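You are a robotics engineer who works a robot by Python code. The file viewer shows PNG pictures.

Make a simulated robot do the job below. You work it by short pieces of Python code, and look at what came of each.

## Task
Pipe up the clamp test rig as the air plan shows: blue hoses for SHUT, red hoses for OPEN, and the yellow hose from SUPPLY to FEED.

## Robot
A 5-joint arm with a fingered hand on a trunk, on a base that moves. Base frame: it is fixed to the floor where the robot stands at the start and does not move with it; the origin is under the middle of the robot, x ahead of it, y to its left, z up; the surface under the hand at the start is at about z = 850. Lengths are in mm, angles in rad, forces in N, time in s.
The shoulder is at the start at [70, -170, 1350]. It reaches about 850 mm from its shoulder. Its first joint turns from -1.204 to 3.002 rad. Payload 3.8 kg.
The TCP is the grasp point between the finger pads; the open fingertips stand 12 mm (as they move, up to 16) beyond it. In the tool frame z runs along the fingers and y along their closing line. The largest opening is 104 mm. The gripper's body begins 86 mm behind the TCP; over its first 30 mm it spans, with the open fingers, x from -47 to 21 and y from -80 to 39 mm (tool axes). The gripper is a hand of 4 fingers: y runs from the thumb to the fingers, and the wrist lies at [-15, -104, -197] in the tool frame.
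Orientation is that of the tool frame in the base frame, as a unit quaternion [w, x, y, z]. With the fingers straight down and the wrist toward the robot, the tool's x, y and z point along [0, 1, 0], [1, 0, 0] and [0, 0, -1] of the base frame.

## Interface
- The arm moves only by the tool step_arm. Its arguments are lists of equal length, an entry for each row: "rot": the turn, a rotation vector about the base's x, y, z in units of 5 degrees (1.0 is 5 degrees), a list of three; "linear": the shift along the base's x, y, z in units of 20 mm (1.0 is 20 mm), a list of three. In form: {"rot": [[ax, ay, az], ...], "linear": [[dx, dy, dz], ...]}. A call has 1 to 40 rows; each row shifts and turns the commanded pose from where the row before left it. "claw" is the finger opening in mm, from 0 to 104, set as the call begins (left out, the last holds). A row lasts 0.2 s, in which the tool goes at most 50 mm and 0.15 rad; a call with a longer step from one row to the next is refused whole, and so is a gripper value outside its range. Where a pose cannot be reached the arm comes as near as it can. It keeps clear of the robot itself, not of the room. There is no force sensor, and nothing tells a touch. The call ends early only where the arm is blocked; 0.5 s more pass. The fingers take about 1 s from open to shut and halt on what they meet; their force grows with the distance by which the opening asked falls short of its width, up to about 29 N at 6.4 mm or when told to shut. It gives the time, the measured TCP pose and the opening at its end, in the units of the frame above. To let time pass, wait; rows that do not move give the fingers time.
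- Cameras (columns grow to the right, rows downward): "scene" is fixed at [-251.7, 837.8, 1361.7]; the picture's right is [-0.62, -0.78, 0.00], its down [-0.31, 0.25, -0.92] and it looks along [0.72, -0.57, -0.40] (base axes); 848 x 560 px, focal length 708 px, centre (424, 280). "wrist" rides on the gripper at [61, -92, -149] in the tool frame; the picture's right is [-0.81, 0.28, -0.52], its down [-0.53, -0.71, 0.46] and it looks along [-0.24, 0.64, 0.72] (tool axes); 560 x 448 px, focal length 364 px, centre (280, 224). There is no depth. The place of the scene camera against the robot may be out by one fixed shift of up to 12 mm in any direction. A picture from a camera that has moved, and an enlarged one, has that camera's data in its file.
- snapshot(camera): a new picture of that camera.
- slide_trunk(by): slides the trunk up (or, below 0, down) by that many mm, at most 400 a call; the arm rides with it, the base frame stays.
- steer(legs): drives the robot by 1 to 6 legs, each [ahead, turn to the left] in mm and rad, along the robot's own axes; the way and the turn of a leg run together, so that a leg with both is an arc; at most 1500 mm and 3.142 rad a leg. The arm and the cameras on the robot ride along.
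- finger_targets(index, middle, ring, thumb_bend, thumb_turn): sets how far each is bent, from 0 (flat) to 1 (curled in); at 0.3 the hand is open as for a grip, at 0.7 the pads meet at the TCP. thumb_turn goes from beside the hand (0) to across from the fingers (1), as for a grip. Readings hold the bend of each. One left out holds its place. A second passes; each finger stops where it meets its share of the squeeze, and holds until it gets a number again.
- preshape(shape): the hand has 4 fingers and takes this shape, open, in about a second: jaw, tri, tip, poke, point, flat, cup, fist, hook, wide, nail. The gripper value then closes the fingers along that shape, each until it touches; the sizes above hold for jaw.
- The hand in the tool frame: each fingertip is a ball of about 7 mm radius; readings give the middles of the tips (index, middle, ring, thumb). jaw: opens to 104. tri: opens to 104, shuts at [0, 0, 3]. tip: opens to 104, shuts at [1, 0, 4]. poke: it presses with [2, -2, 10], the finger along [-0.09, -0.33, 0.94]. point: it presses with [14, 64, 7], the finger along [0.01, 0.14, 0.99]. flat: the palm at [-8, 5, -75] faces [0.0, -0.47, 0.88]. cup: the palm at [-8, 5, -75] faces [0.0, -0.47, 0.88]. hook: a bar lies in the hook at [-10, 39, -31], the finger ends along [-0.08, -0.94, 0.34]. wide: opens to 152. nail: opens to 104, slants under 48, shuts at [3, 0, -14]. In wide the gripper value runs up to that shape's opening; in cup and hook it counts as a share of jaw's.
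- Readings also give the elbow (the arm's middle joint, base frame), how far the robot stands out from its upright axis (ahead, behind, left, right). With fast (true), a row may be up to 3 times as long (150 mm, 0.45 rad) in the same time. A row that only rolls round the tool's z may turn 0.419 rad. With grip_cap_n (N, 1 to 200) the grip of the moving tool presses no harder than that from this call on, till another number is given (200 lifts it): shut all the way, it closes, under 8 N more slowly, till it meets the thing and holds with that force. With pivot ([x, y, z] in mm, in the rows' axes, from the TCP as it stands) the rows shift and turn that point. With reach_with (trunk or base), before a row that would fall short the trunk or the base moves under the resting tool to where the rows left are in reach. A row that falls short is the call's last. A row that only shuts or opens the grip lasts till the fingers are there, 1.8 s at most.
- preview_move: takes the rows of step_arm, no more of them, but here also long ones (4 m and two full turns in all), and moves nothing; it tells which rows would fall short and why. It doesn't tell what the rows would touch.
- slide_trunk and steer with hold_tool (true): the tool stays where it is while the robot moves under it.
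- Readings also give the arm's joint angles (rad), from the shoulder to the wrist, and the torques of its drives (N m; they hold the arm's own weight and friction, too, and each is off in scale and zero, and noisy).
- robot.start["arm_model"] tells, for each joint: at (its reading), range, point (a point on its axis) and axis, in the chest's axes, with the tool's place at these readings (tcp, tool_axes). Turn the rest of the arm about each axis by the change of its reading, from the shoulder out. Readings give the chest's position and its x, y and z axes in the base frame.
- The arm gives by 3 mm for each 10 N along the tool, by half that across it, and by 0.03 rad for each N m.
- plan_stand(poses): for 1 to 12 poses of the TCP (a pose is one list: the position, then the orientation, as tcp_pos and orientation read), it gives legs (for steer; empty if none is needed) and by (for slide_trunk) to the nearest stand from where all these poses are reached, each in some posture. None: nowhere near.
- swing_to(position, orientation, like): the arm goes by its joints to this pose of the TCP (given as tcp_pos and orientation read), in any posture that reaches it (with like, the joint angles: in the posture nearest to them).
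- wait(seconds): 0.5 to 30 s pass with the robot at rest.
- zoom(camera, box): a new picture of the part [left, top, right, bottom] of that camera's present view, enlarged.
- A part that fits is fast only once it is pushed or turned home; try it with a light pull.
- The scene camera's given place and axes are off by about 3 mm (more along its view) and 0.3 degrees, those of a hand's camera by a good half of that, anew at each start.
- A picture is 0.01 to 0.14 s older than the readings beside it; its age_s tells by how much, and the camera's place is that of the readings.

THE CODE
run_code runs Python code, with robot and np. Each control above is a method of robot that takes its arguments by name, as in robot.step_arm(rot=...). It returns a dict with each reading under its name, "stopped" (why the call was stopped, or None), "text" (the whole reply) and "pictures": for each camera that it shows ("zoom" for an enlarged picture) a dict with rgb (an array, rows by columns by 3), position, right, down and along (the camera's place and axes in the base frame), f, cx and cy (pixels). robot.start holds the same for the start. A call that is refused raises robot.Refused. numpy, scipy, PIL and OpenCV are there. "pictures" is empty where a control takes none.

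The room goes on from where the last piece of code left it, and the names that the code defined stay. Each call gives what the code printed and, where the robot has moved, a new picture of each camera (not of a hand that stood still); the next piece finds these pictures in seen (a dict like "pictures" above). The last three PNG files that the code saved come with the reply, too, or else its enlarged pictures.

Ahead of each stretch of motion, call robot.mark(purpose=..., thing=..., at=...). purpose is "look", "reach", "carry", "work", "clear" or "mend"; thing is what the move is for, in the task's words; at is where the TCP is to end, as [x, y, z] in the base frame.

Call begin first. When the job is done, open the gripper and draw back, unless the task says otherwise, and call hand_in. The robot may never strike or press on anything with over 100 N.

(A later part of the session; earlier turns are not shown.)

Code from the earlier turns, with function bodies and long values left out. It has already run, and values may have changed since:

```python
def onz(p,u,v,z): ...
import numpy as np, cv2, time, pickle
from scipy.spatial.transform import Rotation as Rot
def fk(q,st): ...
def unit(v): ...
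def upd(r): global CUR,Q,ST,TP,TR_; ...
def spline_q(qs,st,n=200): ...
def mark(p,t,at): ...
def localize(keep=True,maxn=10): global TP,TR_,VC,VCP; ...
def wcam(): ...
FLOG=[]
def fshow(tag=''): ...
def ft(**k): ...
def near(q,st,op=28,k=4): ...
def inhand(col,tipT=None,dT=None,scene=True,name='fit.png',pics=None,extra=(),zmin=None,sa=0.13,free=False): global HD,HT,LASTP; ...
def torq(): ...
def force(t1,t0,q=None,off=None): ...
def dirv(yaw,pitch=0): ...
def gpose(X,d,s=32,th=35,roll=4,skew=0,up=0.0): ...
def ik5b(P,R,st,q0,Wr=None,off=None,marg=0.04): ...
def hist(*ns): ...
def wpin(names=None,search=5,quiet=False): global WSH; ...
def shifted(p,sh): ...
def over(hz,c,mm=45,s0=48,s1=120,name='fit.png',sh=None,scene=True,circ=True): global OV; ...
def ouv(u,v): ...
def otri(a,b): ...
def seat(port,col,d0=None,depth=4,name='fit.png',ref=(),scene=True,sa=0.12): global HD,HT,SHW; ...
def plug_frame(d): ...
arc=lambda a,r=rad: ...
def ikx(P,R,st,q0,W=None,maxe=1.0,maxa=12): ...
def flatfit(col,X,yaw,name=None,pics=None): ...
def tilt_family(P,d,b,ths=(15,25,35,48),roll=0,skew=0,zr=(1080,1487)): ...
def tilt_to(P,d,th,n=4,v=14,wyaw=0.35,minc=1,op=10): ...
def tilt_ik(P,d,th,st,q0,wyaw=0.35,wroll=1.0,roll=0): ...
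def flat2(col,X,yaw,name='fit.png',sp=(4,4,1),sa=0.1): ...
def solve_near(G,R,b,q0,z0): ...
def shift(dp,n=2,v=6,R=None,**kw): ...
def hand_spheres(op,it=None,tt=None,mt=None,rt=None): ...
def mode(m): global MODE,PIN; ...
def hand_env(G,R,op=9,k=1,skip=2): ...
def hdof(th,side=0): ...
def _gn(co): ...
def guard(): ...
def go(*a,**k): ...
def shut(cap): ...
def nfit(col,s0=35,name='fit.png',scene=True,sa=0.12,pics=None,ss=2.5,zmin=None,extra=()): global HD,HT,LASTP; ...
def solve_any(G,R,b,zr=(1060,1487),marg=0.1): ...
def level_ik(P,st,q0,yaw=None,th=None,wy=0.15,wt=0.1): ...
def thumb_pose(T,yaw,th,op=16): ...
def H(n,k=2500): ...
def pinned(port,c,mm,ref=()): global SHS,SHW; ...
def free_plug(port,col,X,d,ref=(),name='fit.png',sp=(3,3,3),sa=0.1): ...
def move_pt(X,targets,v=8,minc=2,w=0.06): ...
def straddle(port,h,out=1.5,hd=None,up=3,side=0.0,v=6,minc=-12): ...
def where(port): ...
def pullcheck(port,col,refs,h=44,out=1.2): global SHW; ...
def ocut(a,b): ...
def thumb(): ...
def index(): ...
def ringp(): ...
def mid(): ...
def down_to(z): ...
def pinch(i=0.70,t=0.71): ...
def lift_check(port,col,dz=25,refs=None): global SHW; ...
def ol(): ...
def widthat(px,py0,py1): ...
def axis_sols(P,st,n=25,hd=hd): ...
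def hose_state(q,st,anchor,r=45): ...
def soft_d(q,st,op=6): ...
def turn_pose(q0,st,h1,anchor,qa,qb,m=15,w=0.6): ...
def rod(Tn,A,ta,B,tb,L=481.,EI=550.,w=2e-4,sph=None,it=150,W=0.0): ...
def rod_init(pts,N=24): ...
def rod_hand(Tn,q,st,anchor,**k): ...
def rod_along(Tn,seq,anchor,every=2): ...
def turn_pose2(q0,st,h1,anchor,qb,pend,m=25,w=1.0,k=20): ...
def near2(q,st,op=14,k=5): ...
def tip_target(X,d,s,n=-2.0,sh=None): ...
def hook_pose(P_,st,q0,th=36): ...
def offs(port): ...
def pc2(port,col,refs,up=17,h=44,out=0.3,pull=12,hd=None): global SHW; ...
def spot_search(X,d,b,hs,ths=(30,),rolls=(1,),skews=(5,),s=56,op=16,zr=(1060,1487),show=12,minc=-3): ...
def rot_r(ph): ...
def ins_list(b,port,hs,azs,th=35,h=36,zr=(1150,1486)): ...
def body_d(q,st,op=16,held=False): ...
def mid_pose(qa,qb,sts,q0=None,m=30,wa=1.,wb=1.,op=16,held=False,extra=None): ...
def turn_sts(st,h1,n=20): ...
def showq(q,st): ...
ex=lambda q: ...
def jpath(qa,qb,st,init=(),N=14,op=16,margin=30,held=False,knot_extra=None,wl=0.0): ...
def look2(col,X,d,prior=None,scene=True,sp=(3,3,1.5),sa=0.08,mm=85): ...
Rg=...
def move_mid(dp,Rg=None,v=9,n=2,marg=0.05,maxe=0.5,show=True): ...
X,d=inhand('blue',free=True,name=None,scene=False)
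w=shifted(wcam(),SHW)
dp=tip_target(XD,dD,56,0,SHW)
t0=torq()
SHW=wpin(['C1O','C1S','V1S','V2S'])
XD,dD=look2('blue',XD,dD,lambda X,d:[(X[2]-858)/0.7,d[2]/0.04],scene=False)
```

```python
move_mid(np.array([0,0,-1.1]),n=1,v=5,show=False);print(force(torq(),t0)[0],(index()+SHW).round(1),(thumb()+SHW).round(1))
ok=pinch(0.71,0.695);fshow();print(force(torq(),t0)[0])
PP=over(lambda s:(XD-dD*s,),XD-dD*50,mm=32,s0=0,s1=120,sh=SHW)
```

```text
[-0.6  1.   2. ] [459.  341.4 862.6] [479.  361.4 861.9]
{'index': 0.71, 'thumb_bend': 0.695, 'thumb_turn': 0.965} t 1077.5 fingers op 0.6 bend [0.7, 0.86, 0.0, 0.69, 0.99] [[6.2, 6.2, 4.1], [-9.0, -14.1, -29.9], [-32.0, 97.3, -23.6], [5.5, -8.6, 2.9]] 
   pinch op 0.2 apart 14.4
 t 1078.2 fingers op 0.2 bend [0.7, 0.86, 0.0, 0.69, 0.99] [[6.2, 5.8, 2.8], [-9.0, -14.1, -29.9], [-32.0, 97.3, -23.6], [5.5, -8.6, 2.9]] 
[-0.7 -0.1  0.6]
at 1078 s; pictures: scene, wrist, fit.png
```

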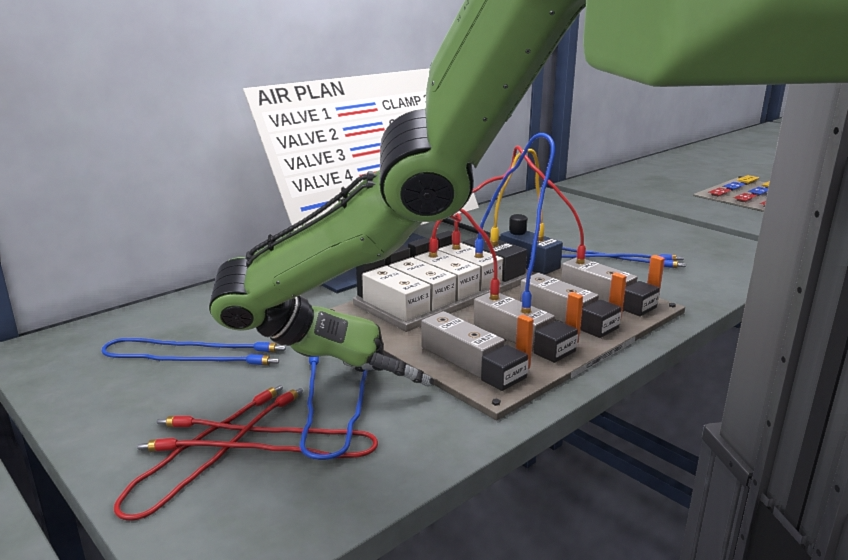

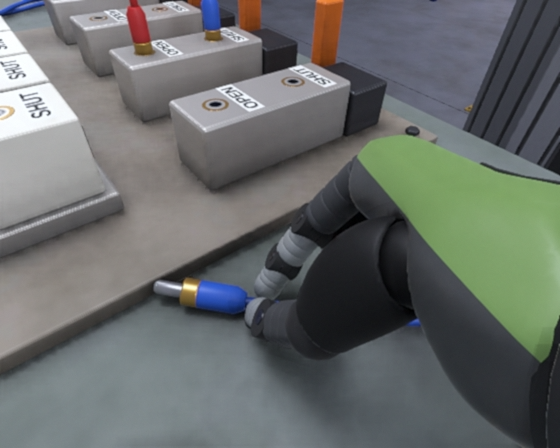

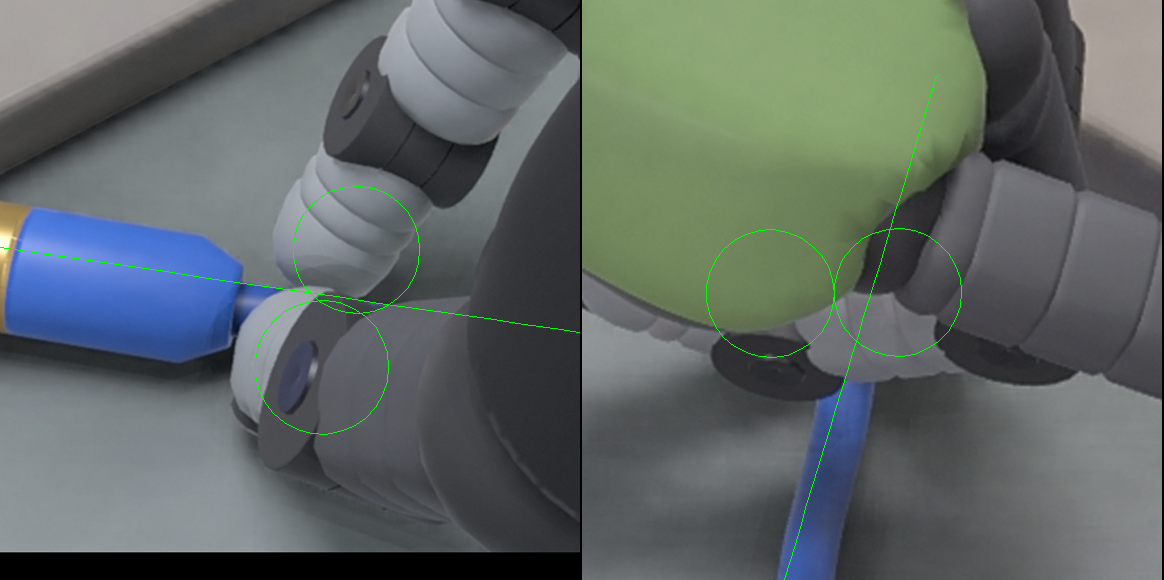

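```python
ft(index=0.612,thumb_bend=0.628,thumb_turn=0.965);upd(robot.wait(seconds=0.5));fshow()
SHW=wpin(['C1O','C1S','V1S','V2S']);XD,dD=look2('blue',XD,dD,lambda X,d:[(X[2]-858)/0.7,d[2]/0.04],scene=False)
dp=tip_target(XD,dD,36,0,SHW);dp[2]=861.3-(mid()+SHW)[2];print(dp.round(1),(index()+SHW+dp).round(1),(ringp()+SHW+dp).round(1))
```

```text
{'index': 0.612, 'thumb_bend': 0.628, 'thumb_turn': 0.965} t 1079.5 fingers op 19.1 bend [0.61, 0.86, 0.0, 0.63, 1.0] [[6.1, 17.8, 4.2], [-9.0, -14.1, -29.9], [-32.0, 97.3, -23.6], [4.1, -15.2, 2.1]] 
 t 1080.0 fingers op 19.3 bend [0.61, 0.86, 0.0, 0.63, 0.97] [[6.1, 17.8, 4.2], [-9.0, -14.1, -29.9], [-32.0, 97.3, -23.6], [6.5, -16.0, 2.3]] 
wpin ['C1O', 'C1S'] [-1.8 -0.6 -0.4] res 0.09
fit n [78] err 0.06 tip [512.6, 314.6, 858.7] yaw -43.5 pitch -0.2
  theta 31.7 side -6.1 {'i': [56.9, 21.3, 0.9], 'm': [84.1, -13.7, 22.0], 'r': [112.1, 95.3, 4.6], 't': [53.9, -12.4, 2.7]} op 19.3
[ 17.  -10.2   0.3] [473.8 328.2 861.5] [383.1 312.8 870.5]
at 1080 s; pictures: scene, wrist, 2416_zoom.png, 2417_zoom.png, 2418_zoom.png
```

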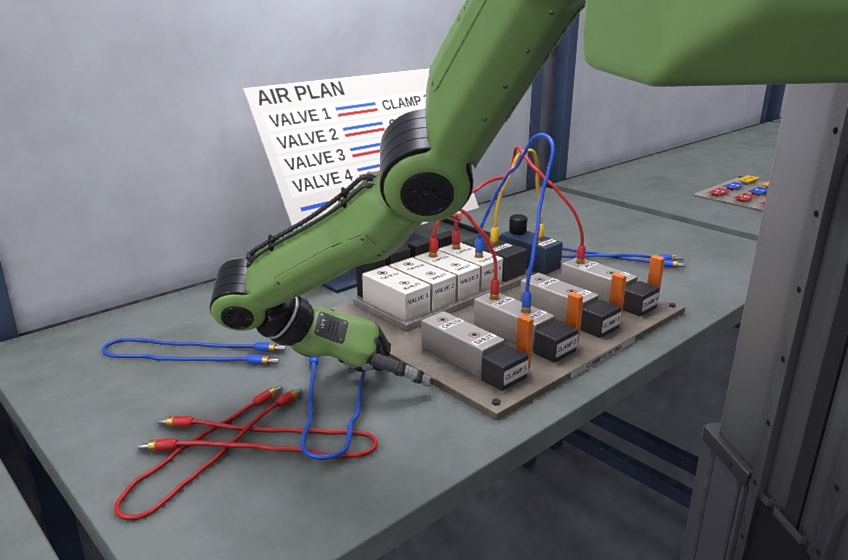

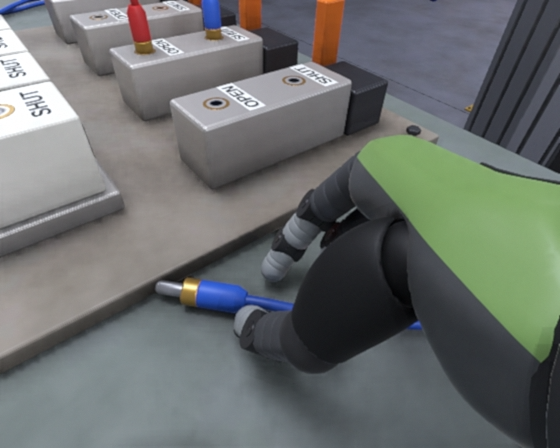

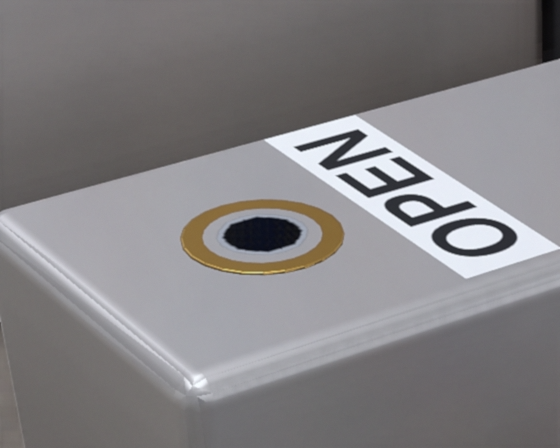

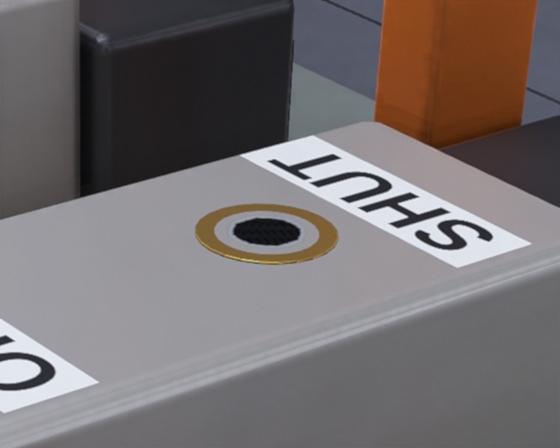

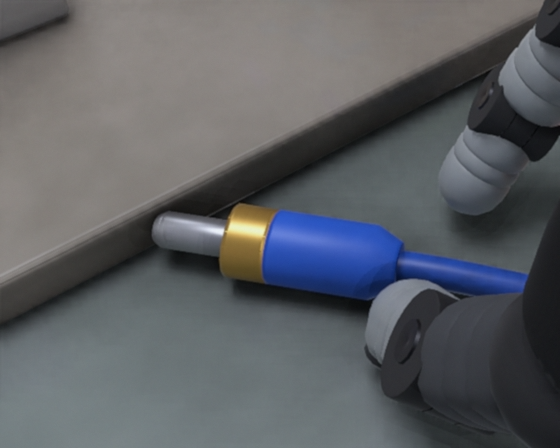

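```python
def move_via(dps,Rg=None,v=8,marg=0.05,show=True):
    t,R_,_,_=fk(Q,ST);offm=TR_.T@(mid()-TP);p0=t+R_@offm;Rg=R_ if Rg is None else Rg;rv=Rot.from_matrix(Rg@R_.T).as_rotvec();qs=[Q]
    for i,dp in enumerate(dps):
        q,e,er=ik5b(p0+np.array(dp),Rot.from_rotvec(rv*(i+1)/len(dps)).as_matrix()@R_,ST,qs[-1],None,offm,marg);qs.append(q);assert e<0.5,e
    if show: print('err',er.round(1),q.round(2),[(a[0],a[1],round(a[2],1)) for a in near(q,ST,16,2)])
    return go(spline_q(qs,ST),v=v,w=0.06,acc=4,v1=3,quiet=True)
yv=np.cross([0,0,-1.],dD);lat=(dp@yv)*yv
move_via([lat*0.9+(dp-lat)*0.2+[0,0,3],lat+(dp-lat)*0.75+[0,0,3],dp])
SHW=wpin(['C1O','C1S','V1S','V2S']);XD,dD=look2('blue',XD,dD,lambda X,d:[(X[2]-858)/0.7,d[2]/0.04],scene=False);print((index()+SHW).round(1),(thumb()+SHW).round(1),force(torq(),t0)[0]);fshow()
PP=over(lambda s:(XD-dD*s,),XD-dD*35,mm=36,s0=0,s1=120,sh=SHW)
```

```text
err [-0.4 -0.   0.1] [ 0.33  0.44  0.55 -1.72 -2.94] [('ttip', 'table', 0.9), ('itip', 'table', 3.1)]
wpin ['C1O', 'C1S', 'V1S'] [-1.3 -0.2  0.8] res 0.11
fit n [65] err 0.03 tip [512.4, 314.0, 858.4] yaw -43.3 pitch -0.5
  theta 31.7 side -6.4 {'i': [38.4, 16.3, 1.0], 'm': [65.4, -18.8, 22.1], 'r': [94.0, 90.1, 4.7], 't': [34.3, -16.0, 2.2]} op 18.8
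[473.3 328.5 860.8] [498.5 349.3 859.9] [-0.9  0.9 -0. ]
 t 1081.5 fingers op 18.8 bend [0.61, 0.86, 0.0, 0.64, 0.98] [[6.1, 17.8, 4.2], [-9.0, -14.1, -29.9], [-32.0, 97.3, -23.6], [7.1, -14.8, 3.4]]
at 1081 s; pictures: scene, wrist, fit.png
```

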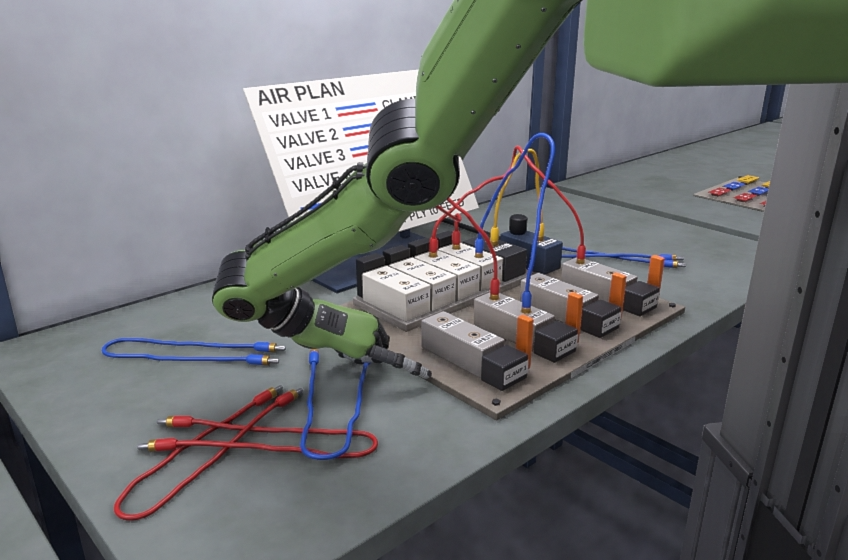

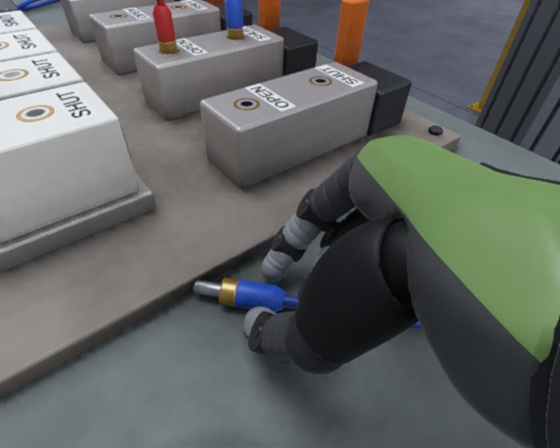

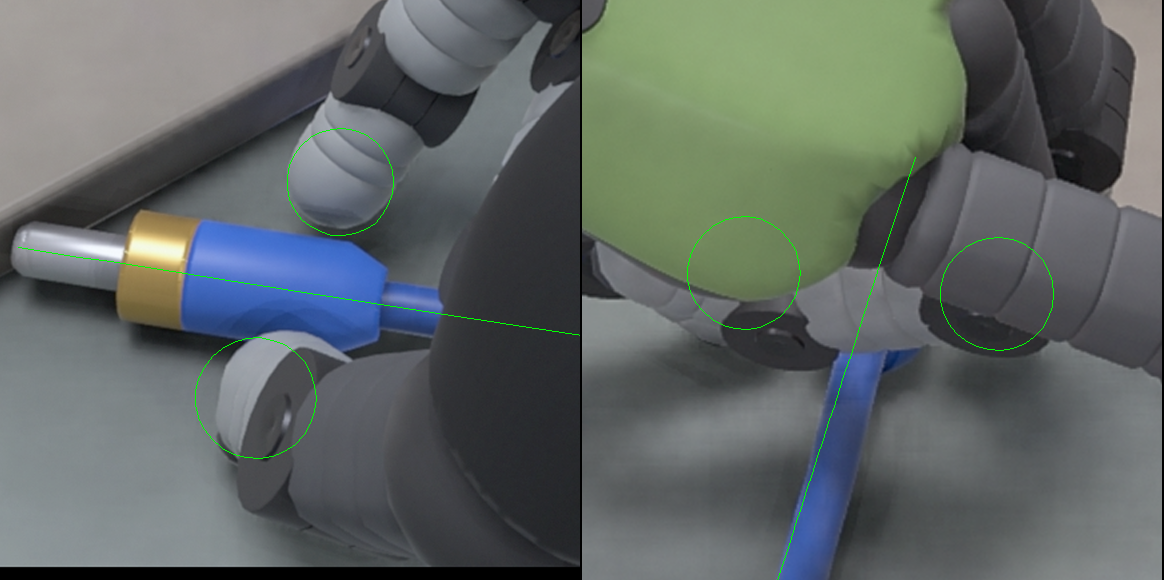

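```python
pinch(0.675,0.688);fshow();assert CUR['opening']>8
Rg=gpose(XD,dirv(-53,0),36,33,3,6)[1]
move_via([[-1,1,10],[-1,-8,19],[-1,-22,18],[-1,-26,12.5]],Rg,v=8);fshow()
SHW=wpin(['C1O','C1S','V1S','V2S']);XD,dD=look2('blue',np.array([506,284,870.]),dirv(-52,0),None,scene=False,sp=(3,3,2))
PP=over(lambda s:(XD-dD*s,),XD-dD*35,mm=45,s0=0,s1=120,sh=SHW)
```

```text
{'index': 0.675, 'thumb_bend': 0.688, 'thumb_turn': 0.965} t 1082.8 fingers op 8.1 bend [0.66, 0.86, 0.0, 0.62, 1.0] [[5.9, 12.4, 4.8], [-9.0, -14.1, -29.9], [-32.0, 97.3, -23.6], [2.9, -10.9, 1.4]] 
   pinch op 7.3 apart 21.8
 t 1083.6 fingers op 7.3 bend [0.62, 0.86, 0.0, 0.63, 1.0] [[8.5, 15.5, 5.0], [-9.0, -14.1, -29.9], [-32.0, 97.3, -23.6], [5.4, -5.8, 1.7]] 
Traceback (most recent call last):
  File "code629", line 1, in <module>
    pinch(0.675,0.688);fshow();assert CUR['opening']>8
                                      ^^^^^^^^^^^^^^^^
AssertionError
at 1084 s; pictures: scene, wrist
```

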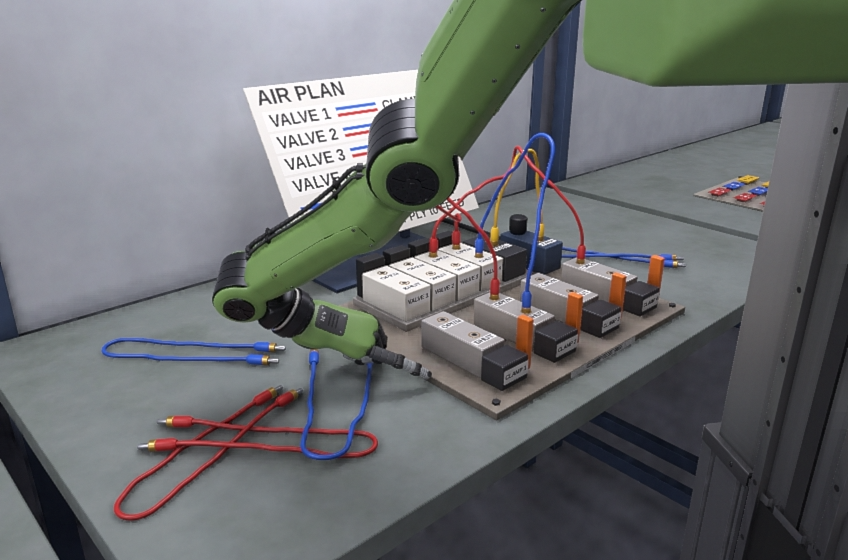

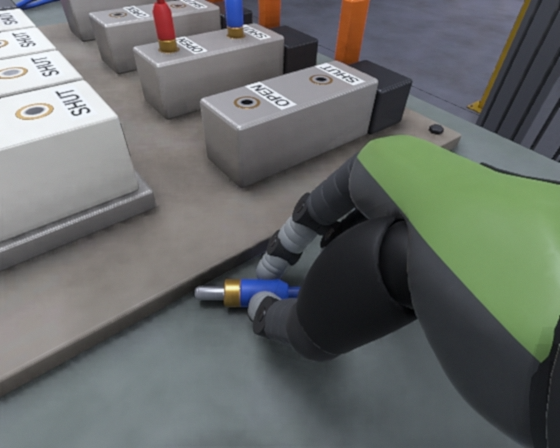

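```python
print(force(torq(),t0)[0]);SHW=wpin(['C1O','C1S','V1S','V2S']);XD,dD=look2('blue',XD,dD,lambda X,d:[(X[2]-858)/0.7,d[2]/0.04],scene=False);print((index()+SHW).round(1),(thumb()+SHW).round(1))
PP=over(lambda s:(XD-dD*s,),XD-dD*35,mm=36,s0=0,s1=120,sh=SHW)
print([ (i,c[:3]) for i,c in enumerate(FLOG[-3:])] if 0 else '');print(CUR['text'][-900:])
```

```text
[-0.2  0.2  0. ]
wpin ['C1O', 'C1S', 'V1S', 'V2S'] [-1.6  0.  -1. ] res 0.11
fit n [55] err 0.03 tip [514.1, 318.0, 857.8] yaw -31.8 pitch 0.2
  theta 30.3 side -17.9 {'i': [37.8, 10.8, 2.2], 'm': [59.9, -27.4, 23.4], 'r': [109.9, 73.5, 6.4], 't': [35.4, -10.8, 3.4]} op 7.3
[476.4 328.9 860.6] [489.8 346.1 860.4]

t: 1083.6
tcp_pos: [483.4, 346.4, 860.3]
orientation: [0.143, 0.876, -0.396, 0.235]
opening: 7.3
shape: fingers
bend: [0.62, 0.86, 0.0, 0.63, 1.0]
fingertips: [[8.5, 15.5, 5.0], [-9.0, -14.1, -29.9], [-32.0, 97.3, -23.6], [5.4, -5.8, 1.7]]
joint angles: [0.333, 0.436, 0.0, 0.552, 0.0, -1.716, -2.937]
joint torques: [6.81, 9.32, -0.76, 2.84, -0.15, -0.53, 0.06]
elbow: [305.0, 394.2, 1192.1]
trunk travel left (down, up): [-926.0, 14.0]
robot x, y, heading: [-64.6, 371.3, 1.06]
stands out: [448.0, 272.0, 309.0, 519.0]
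chest position: [-63.6, 375.5, 1473.1]
chest axes: [[0.4897, 0.8719, -0.0001], [-0.8719, 0.4897, 0.0001], [0.0002, 0.0, 1.0]]
at 1084 s; pictures: fit.png
```

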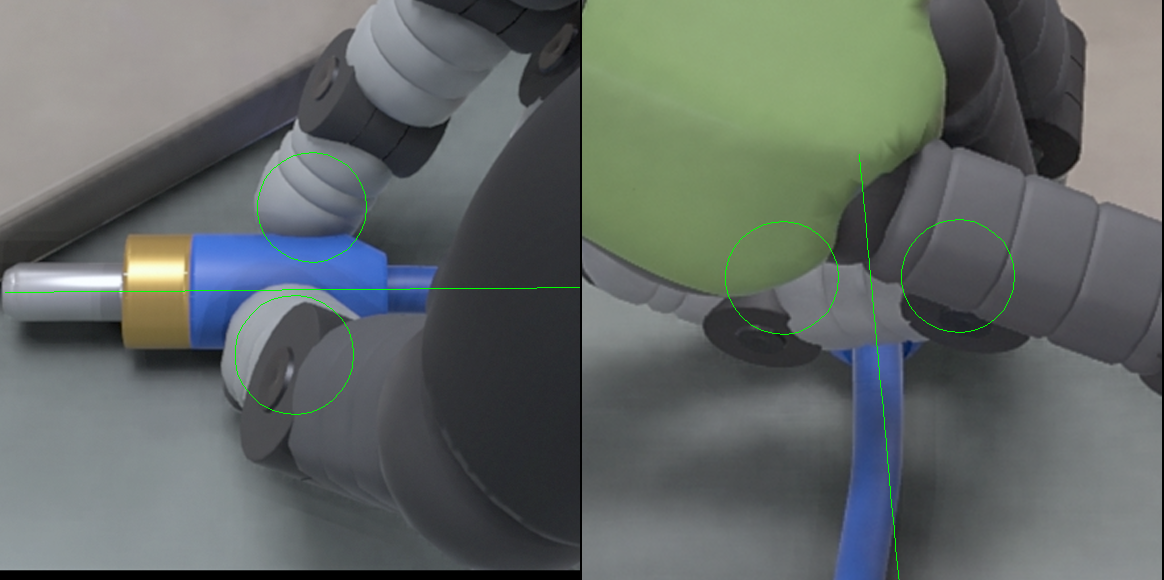

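```python
Rg=gpose(XD,dirv(-58,0),36,33,3,6)[1]
move_via([[-1,1,10],[-1,-8,19],[0,-21,18],[1,-25.5,12.5]],Rg,v=8);fshow()
SHW=wpin(['C1O','C1S','V1S','V2S']);XD,dD=look2('blue',np.array([508,286,870.]),dirv(-48,0),None,scene=False,sp=(3,3,2))
PP=over(lambda s:(XD-dD*s,),XD-dD*35,mm=45,s0=0,s1=120,sh=SHW)
```

```text
err [ 2.1  1.1 -2.4] [ 0.56  0.48  0.08 -1.54 -2.83] [('itip', 'plate', 2.8), ('ttip', 'plate', 4.9)]
 t 1085.4 fingers op 0.1 bend [0.67, 0.86, 0.0, 0.77, 0.99] [[8.4, 11.4, 4.6], [-9.0, -14.1, -29.9], [-32.0, 97.3, -23.6], [8.5, -1.1, -0.3]] 
wpin ['C1O', 'C1S', 'V1S'] [-0.4 -1.7 -0.4] res 0.1
fit n [21] err 0.11 tip [509.5, 304.2, 885.8] yaw -12.6 pitch 37.5
  theta -15.0 side -34.1 {'i': [29.6, 6.7, 9.0], 'm': [21.8, -18.8, 46.8], 'r': [104.0, 60.0, 46.7], 't': [21.4, -2.9, 13.7]} op 0.1
at 1086 s; pictures: scene, wrist, fit.png
```

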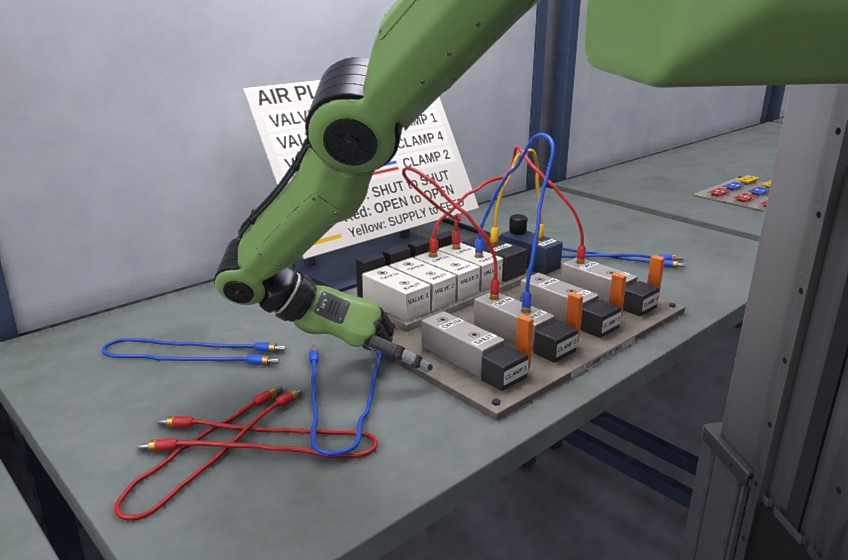

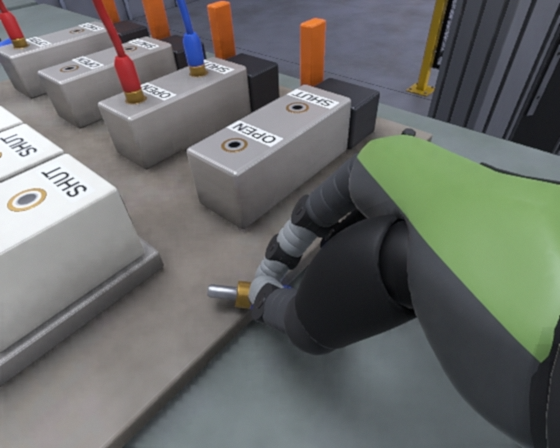

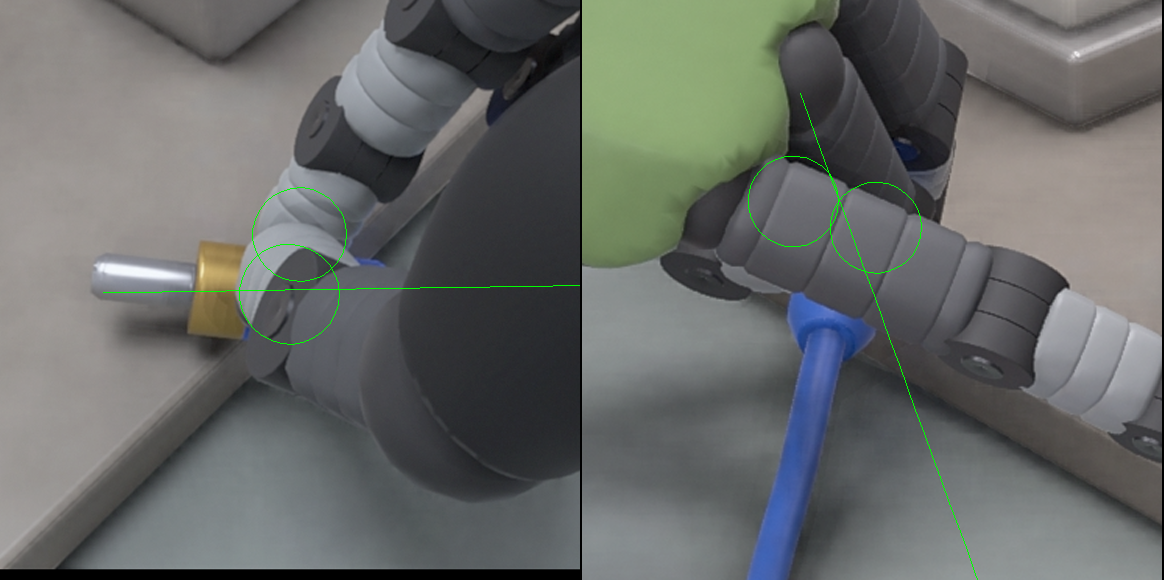

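```python
ft(index=0.64,thumb_bend=0.655,thumb_turn=0.965);fshow()
Rg=gpose(XD,dirv(-50,0),36,33,4,6)[1]
move_via([[-3,3,7],[-15,17,10]],Rg,v=9);fshow()
SHW=wpin(['C1O','C1S','V1S','V2S'])
PP=over(None,np.array([485,310,866.]),mm=50,sh=SHW)
```

```text
{'index': 0.64, 'thumb_bend': 0.655, 'thumb_turn': 0.965} t 1087.1 fingers op 16.8 bend [0.64, 0.86, 0.0, 0.65, 0.99] [[6.1, 16.1, 3.5], [-9.0, -14.1, -29.9], [-32.0, 97.3, -23.6], [5.2, -16.4, 3.2]] 
 t 1087.1 fingers op 16.8 bend [0.64, 0.86, 0.0, 0.65, 0.99] [[6.1, 16.1, 3.5], [-9.0, -14.1, -29.9], [-32.0, 97.3, -23.6], [5.2, -16.4, 3.2]] 
err [ 3.8 -0.  -1.2] [ 0.31  0.44  0.61 -1.85 -2.85] [('itip', 'plate', 17.8), ('rtip', 'plate', 22.1)]
 t 1089.1 fingers op 15.0 bend [0.64, 0.86, 0.0, 0.65, 0.99] [[6.1, 16.1, 3.5], [-9.0, -14.1, -29.9], [-32.0, 97.3, -23.6], [3.9, -15.1, 3.7]] 
wpin ['C1O', 'C1S', 'V1S'] [-2.5 -1.6 -0.8] res 0.06
at 1089 s; pictures: scene, wrist, fit.png
```

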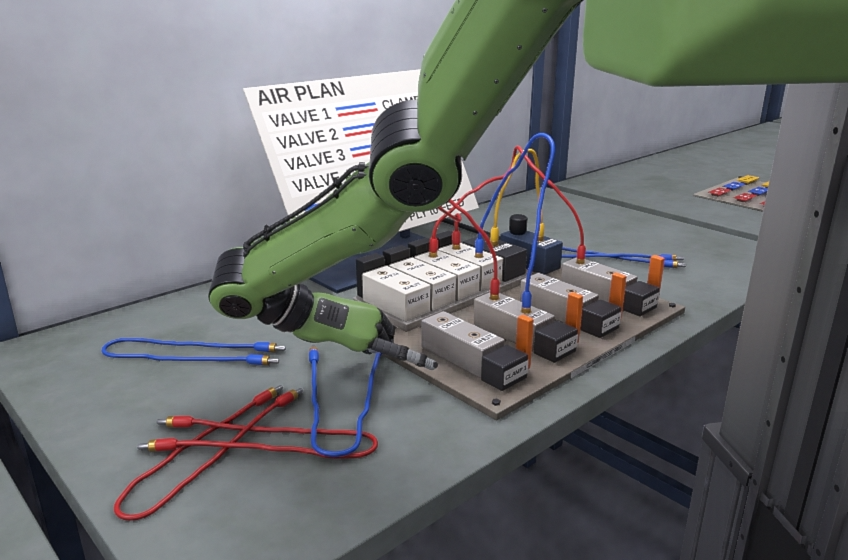

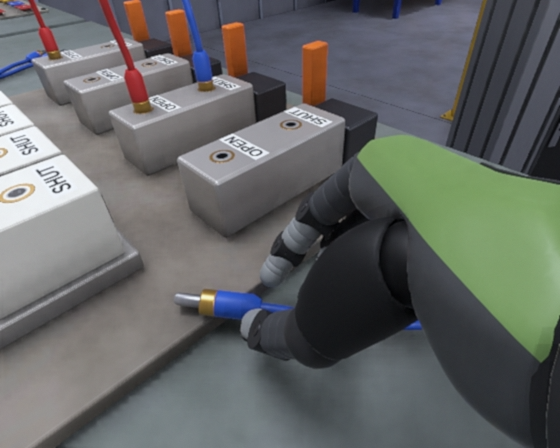

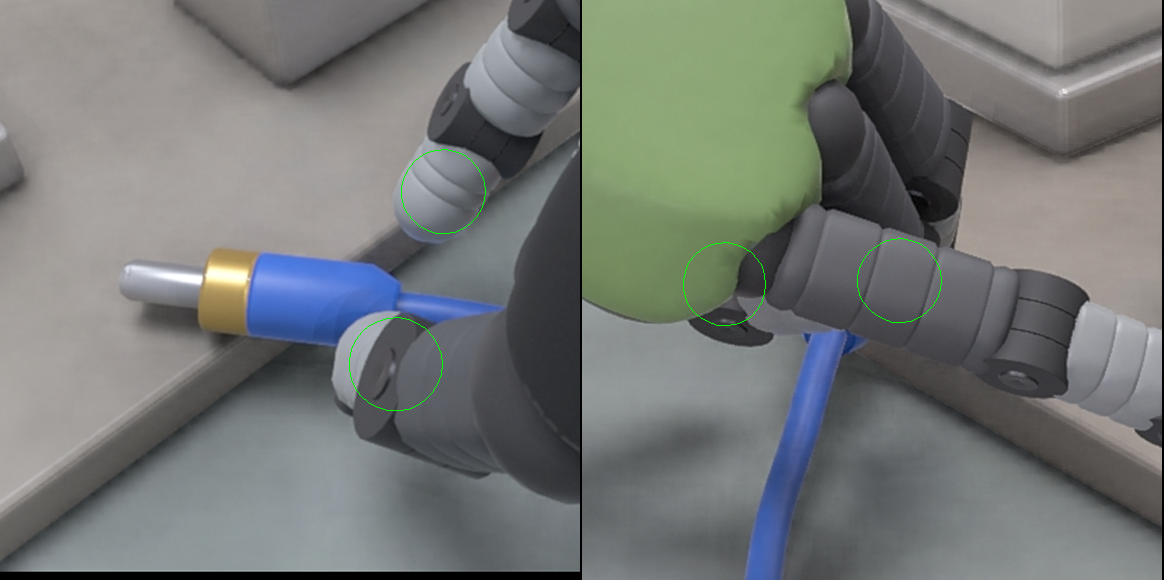

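```python
w=OV[0][0];a=onz(w,*ouv(122,280)[1],872);b=onz(w,*ouv(400,301)[1],868);print(a,b,np.linalg.norm(a-b))
XD,dD=look2('blue',a,unit(a-b),None,scene=True,sp=(2,2,2))
PP=over(lambda s:(XD-dD*s,),XD-dD*45,mm=45,s0=0,s1=120,sh=SHW)
```

```text
[507.36 294.   872.  ] [472.8  325.58 868.  ] 46.9961272306862
fit n [58, 0] err 0.05 tip [506.6, 293.1, 870.7] yaw -45.9 pitch 3.5
  theta 32.2 side -9.2 {'i': [52.6, 15.3, 13.4], 'm': [77.9, -19.4, 33.6], 'r': [111.7, 88.0, 16.0], 't': [49.3, -15.8, 12.0]} op 15.0
at 1089 s; pictures: fit.png
```

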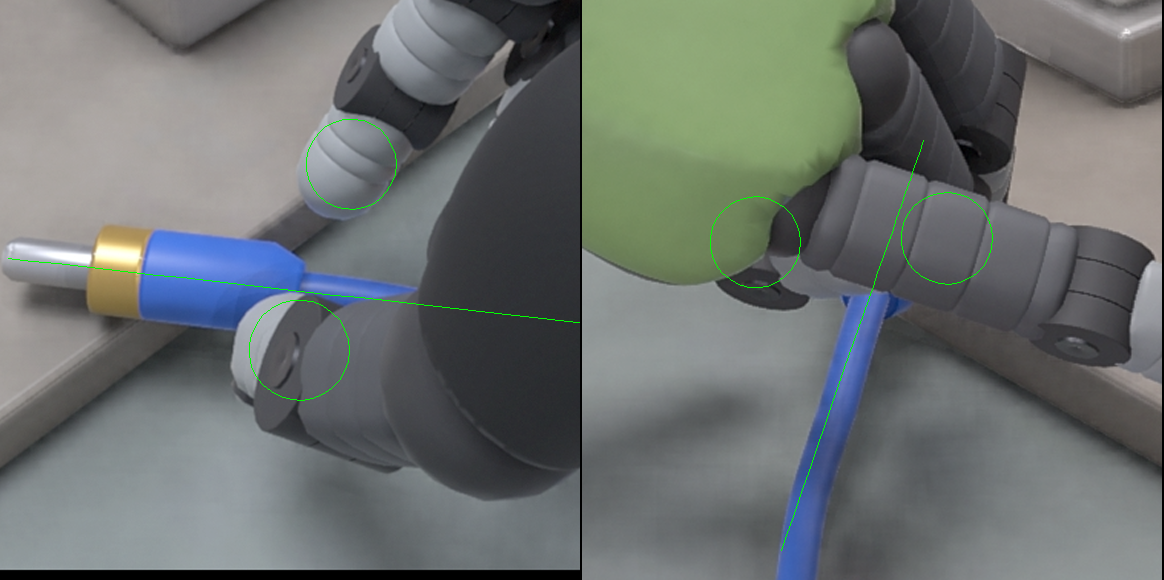

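```python
RING=np.array(CUR['fingertips'][2]);dp=tip_target(XD,dD,57,-0.8,SHW);print(dp.round(1))
offm=TR_.T@(mid()-TP)
for th,ro,sk in ((34,4,8),(36,6,8),(36,8,6),(38,8,8),(36,5,12)):
    Rg=gpose(XD,dD,57,th,ro,sk)[1]
    q,e,er=ik5b(mid()+SHW+dp,Rg,ST,Q,None,offm,0.05);t2,R2,_,_=fk(q,ST);T=np.array(CUR['fingertips'])@R2.T+t2;dT_=R2.T@dD
    print(th,ro,sk,q.round(2),round(e,2),er.round(1),T[[0,2,3]].round(1).tolist(),[(a[0],a[1],round(a[2],1)) for a in near(q,ST,15,3)])
```

```text
[ -5.    2.5 -13.7]
34 4 8 [ 0.27  0.42  0.66 -1.8  -2.8 ] 0.0 [-1.  -0.1  0.4] [[454.8, 324.1, 868.0], [361.6, 315.1, 870.9], [479.2, 343.5, 864.9]] [('rtip', 'plate', 5.1), ('itip', 'plate', 7.7), ('ttip', 'table', 8.0)]
36 6 8 [ 0.29  0.42  0.61 -1.79 -2.8 ] 0.02 [-3.7 -0.2  1.2] [[454.7, 324.3, 868.2], [361.4, 316.6, 871.7], [479.3, 343.3, 864.8]] [('rtip', 'plate', 6.8), ('ttip', 'table', 7.8), ('itip', 'plate', 7.9)]
36 8 6 [ 0.29  0.42  0.62 -1.8  -2.84] 0.02 [-5.3 -0.3  1.8] [[455.0, 324.0, 868.5], [362.0, 314.0, 874.7], [479.0, 343.6, 864.5]] [('rtip', 'plate', 7.0), ('ttip', 'table', 7.5), ('itip', 'plate', 7.8)]
38 8 8 [ 0.31  0.42  0.58 -1.79 -2.8 ] 0.03 [-6.5 -0.1  2. ] [[454.6, 324.5, 868.3], [361.2, 317.7, 872.3], [479.4, 343.2, 864.7]] [('ttip', 'table', 7.8), ('rtip', 'plate', 8.0), ('itip', 'plate', 8.1)]
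36 5 12 [ 0.35  0.42  0.5  -1.76 -2.75] 0.01 [-2.2  0.1  0.5] [[454.1, 325.1, 868.0], [360.5, 322.6, 869.5], [479.8, 342.6, 864.9]] [('ttip', 'table', 8.0), ('itip', 'plate', 8.6), ('rtip', 'table', 10.4)]
at 1089 s; pictures: none, as the robot has not moved
```

```python
move_mid(dp,gpose(XD,dD,57,35,4,7)[1])
SHW=wpin(['C1O','C1S','V1S','V2S']);XD,dD=look2('blue',XD,dD,None,scene=False,sp=(1,1,1),sa=0.03);dp=tip_target(XD,dD,57,-0.8,SHW);print(dp.round(1))
if abs(dp[2])>1.7: move_mid(dp*[1,1,1.2],n=1,v=5);print(tip_target(XD,dD,57,-0.8,SHW).round(1))
pinch(0.70,0.71);fshow()
PP=over(lambda s:(XD-dD*s,),XD-dD*50,mm=36,s0=0,s1=120,sh=SHW)
```

```text
err [-2.3 -0.3  0.8] [('rtip', 'plate', 5.5), ('itip', 'plate', 8.9)]
wpin ['C1O', 'C1S'] [-1.5 -0.7  0.3] res 0.09
fit n [70] err 0.07 tip [506.9, 294.8, 872.8] yaw -46.1 pitch 5.0
  theta 31.6 side -7.4 {'i': [58.2, 16.3, 0.8], 'm': [84.4, -17.5, 21.3], 'r': [114.9, 90.9, 3.9], 't': [56.0, -14.8, -0.5]} op 15.0
[ 0.6  0.3 -0.9]
{'index': 0.7, 'thumb_bend': 0.71, 'thumb_turn': 0.965} t 1092.2 fingers op 2.3 bend [0.68, 0.86, 0.0, 0.69, 1.0] [[5.1, 7.6, 4.5], [-9.0, -14.1, -29.9], [-32.0, 97.3, -23.6], [4.3, -8.7, 3.2]] 
   pinch op 2.3 apart 16.4
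 t 1092.7 fingers op 2.3 bend [0.68, 0.86, 0.0, 0.69, 1.0] [[5.1, 7.6, 4.5], [-9.0, -14.1, -29.9], [-32.0, 97.3, -23.6], [4.3, -8.7, 3.2]]
at 1093 s; pictures: scene, wrist, fit.png
```

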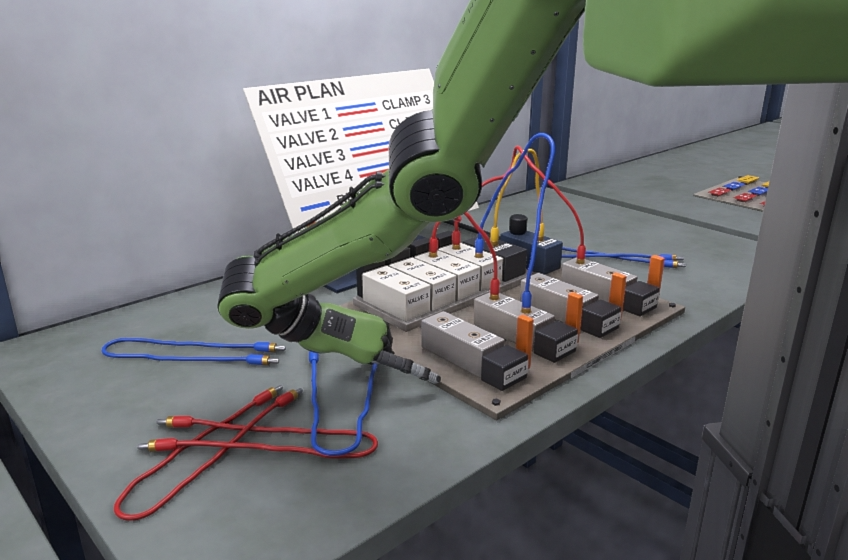

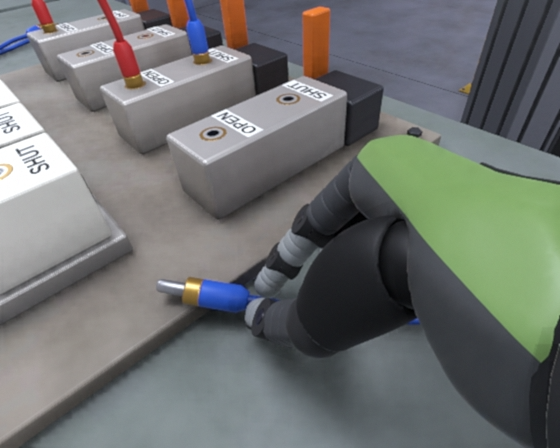

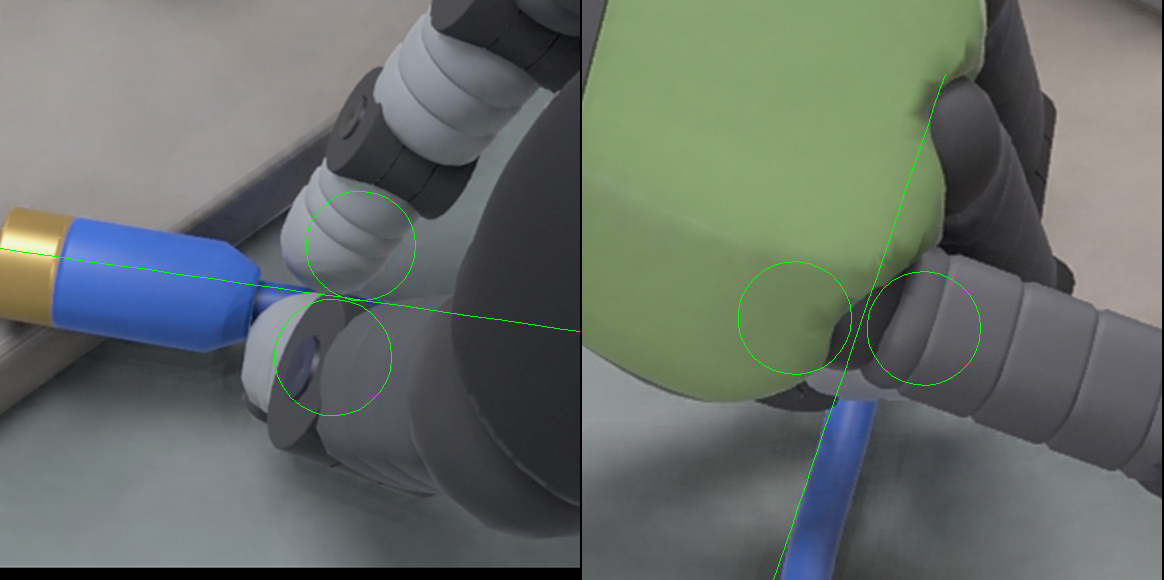

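```python
ft(index=0.648,thumb_bend=0.662,thumb_turn=0.965);upd(robot.wait(seconds=0.5))
SHW=wpin(['C1O','C1S','V1S','V2S']);XD,dD=look2('blue',XD,dD,None,scene=False,sp=(1.5,1.5,1),sa=0.05);dp=tip_target(XD,dD,57,-3.6,SHW);print(dp.round(1));t0=torq()
move_mid(dp,n=1,v=5);SHW=wpin(['C1O','C1S','V1S','V2S']);XD,dD=look2('blue',XD,dD,None,scene=False,sp=(1,1,1),sa=0.03);print(force(torq(),t0)[0],(mid()+SHW).round(1))
PP=over(lambda s:(XD-dD*s,),XD-dD*50,mm=36,s0=0,s1=120,sh=SHW)
```

```text
{'index': 0.648, 'thumb_bend': 0.662, 'thumb_turn': 0.965} t 1093.6 fingers op 13.4 bend [0.65, 0.86, 0.0, 0.65, 0.99] [[6.4, 13.8, 4.0], [-9.0, -14.1, -29.9], [-32.0, 97.3, -23.6], [4.0, -14.2, 3.5]] 
wpin ['C1O', 'C1S'] [-1.5 -0.7  0.3] res 0.08
fit n [61] err 0.07 tip [508.7, 295.7, 873.1] yaw -46.0 pitch 6.6
  theta 29.9 side -7.3 {'i': [58.0, 16.1, 1.9], 'm': [84.5, -15.4, 23.6], 'r': [115.3, 92.9, 6.6], 't': [56.8, -12.0, 1.1]} op 13.4
[ 1.9  0.4 -5.1]
err [-0.6 -0.1  0.2] [('rtip', 'plate', 2.6), ('ttip', 'table', 5.4)]
wpin ['C1O', 'C1S'] [-1.3 -0.3  0.5] res 0.06
fit n [63] err 0.06 tip [508.6, 295.2, 872.9] yaw -46.0 pitch 7.0
  theta 29.3 side -7.6 {'i': [57.5, 13.7, -3.0], 'm': [83.5, -17.9, 19.1], 'r': [115.1, 90.3, 2.3], 't': [56.1, -14.3, -3.7]} op 13.4
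[ 0.2 -0.2  0.3] [469.8 335.5 862.7]
at 1095 s; pictures: scene, wrist, fit.png
```

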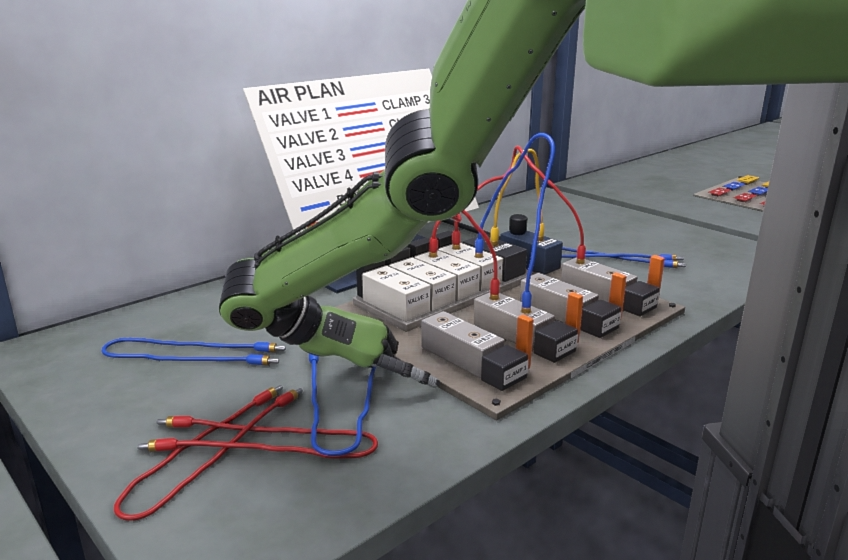

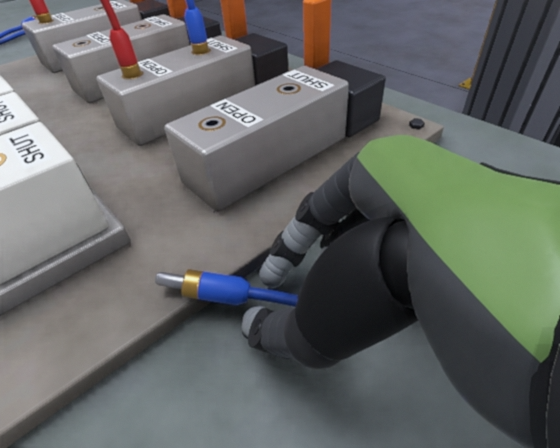

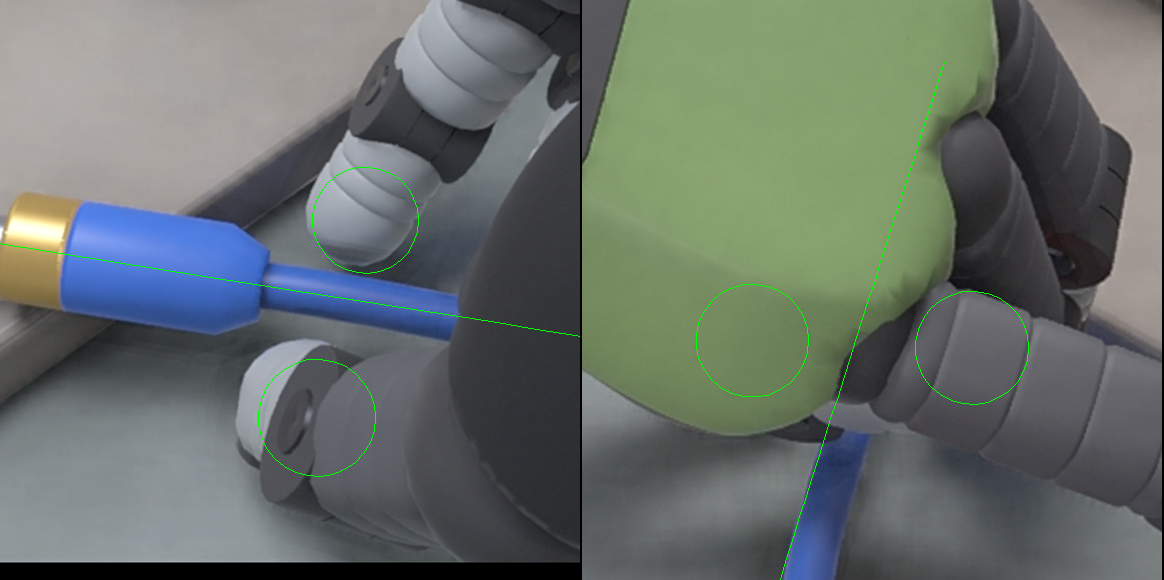

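```python
pinch(0.70,0.71);fshow()
XD,dD=look2('blue',XD,dD,None,scene=False,sp=(1.5,1.5,1.5),sa=0.06)
PP=over(lambda s:(XD-dD*s,),XD-dD*50,mm=36,s0=0,s1=120,sh=SHW)
```

```text
{'index': 0.7, 'thumb_bend': 0.71, 'thumb_turn': 0.965} t 1095.8 fingers op 4.0 bend [0.68, 0.86, 0.0, 0.71, 0.99] [[6.9, 8.8, 4.0], [-9.0, -14.1, -29.9], [-32.0, 97.3, -23.6], [4.4, -9.7, 3.9]] 
   pinch op 4.0 apart 18.7
 t 1096.3 fingers op 4.0 bend [0.68, 0.86, 0.0, 0.71, 0.99] [[6.9, 8.8, 4.0], [-9.0, -14.1, -29.9], [-32.0, 97.3, -23.6], [4.4, -9.7, 3.9]] 
fit n [61] err 0.06 tip [509.0, 295.1, 874.0] yaw -46.9 pitch 9.0
  theta 27.2 side -6.6 {'i': [56.9, 10.0, -1.7], 'm': [83.7, -16.2, 21.2], 'r': [113.9, 92.5, 5.1], 't': [57.0, -8.7, -2.8]} op 4.0
at 1096 s; pictures: scene, wrist, fit.png
```

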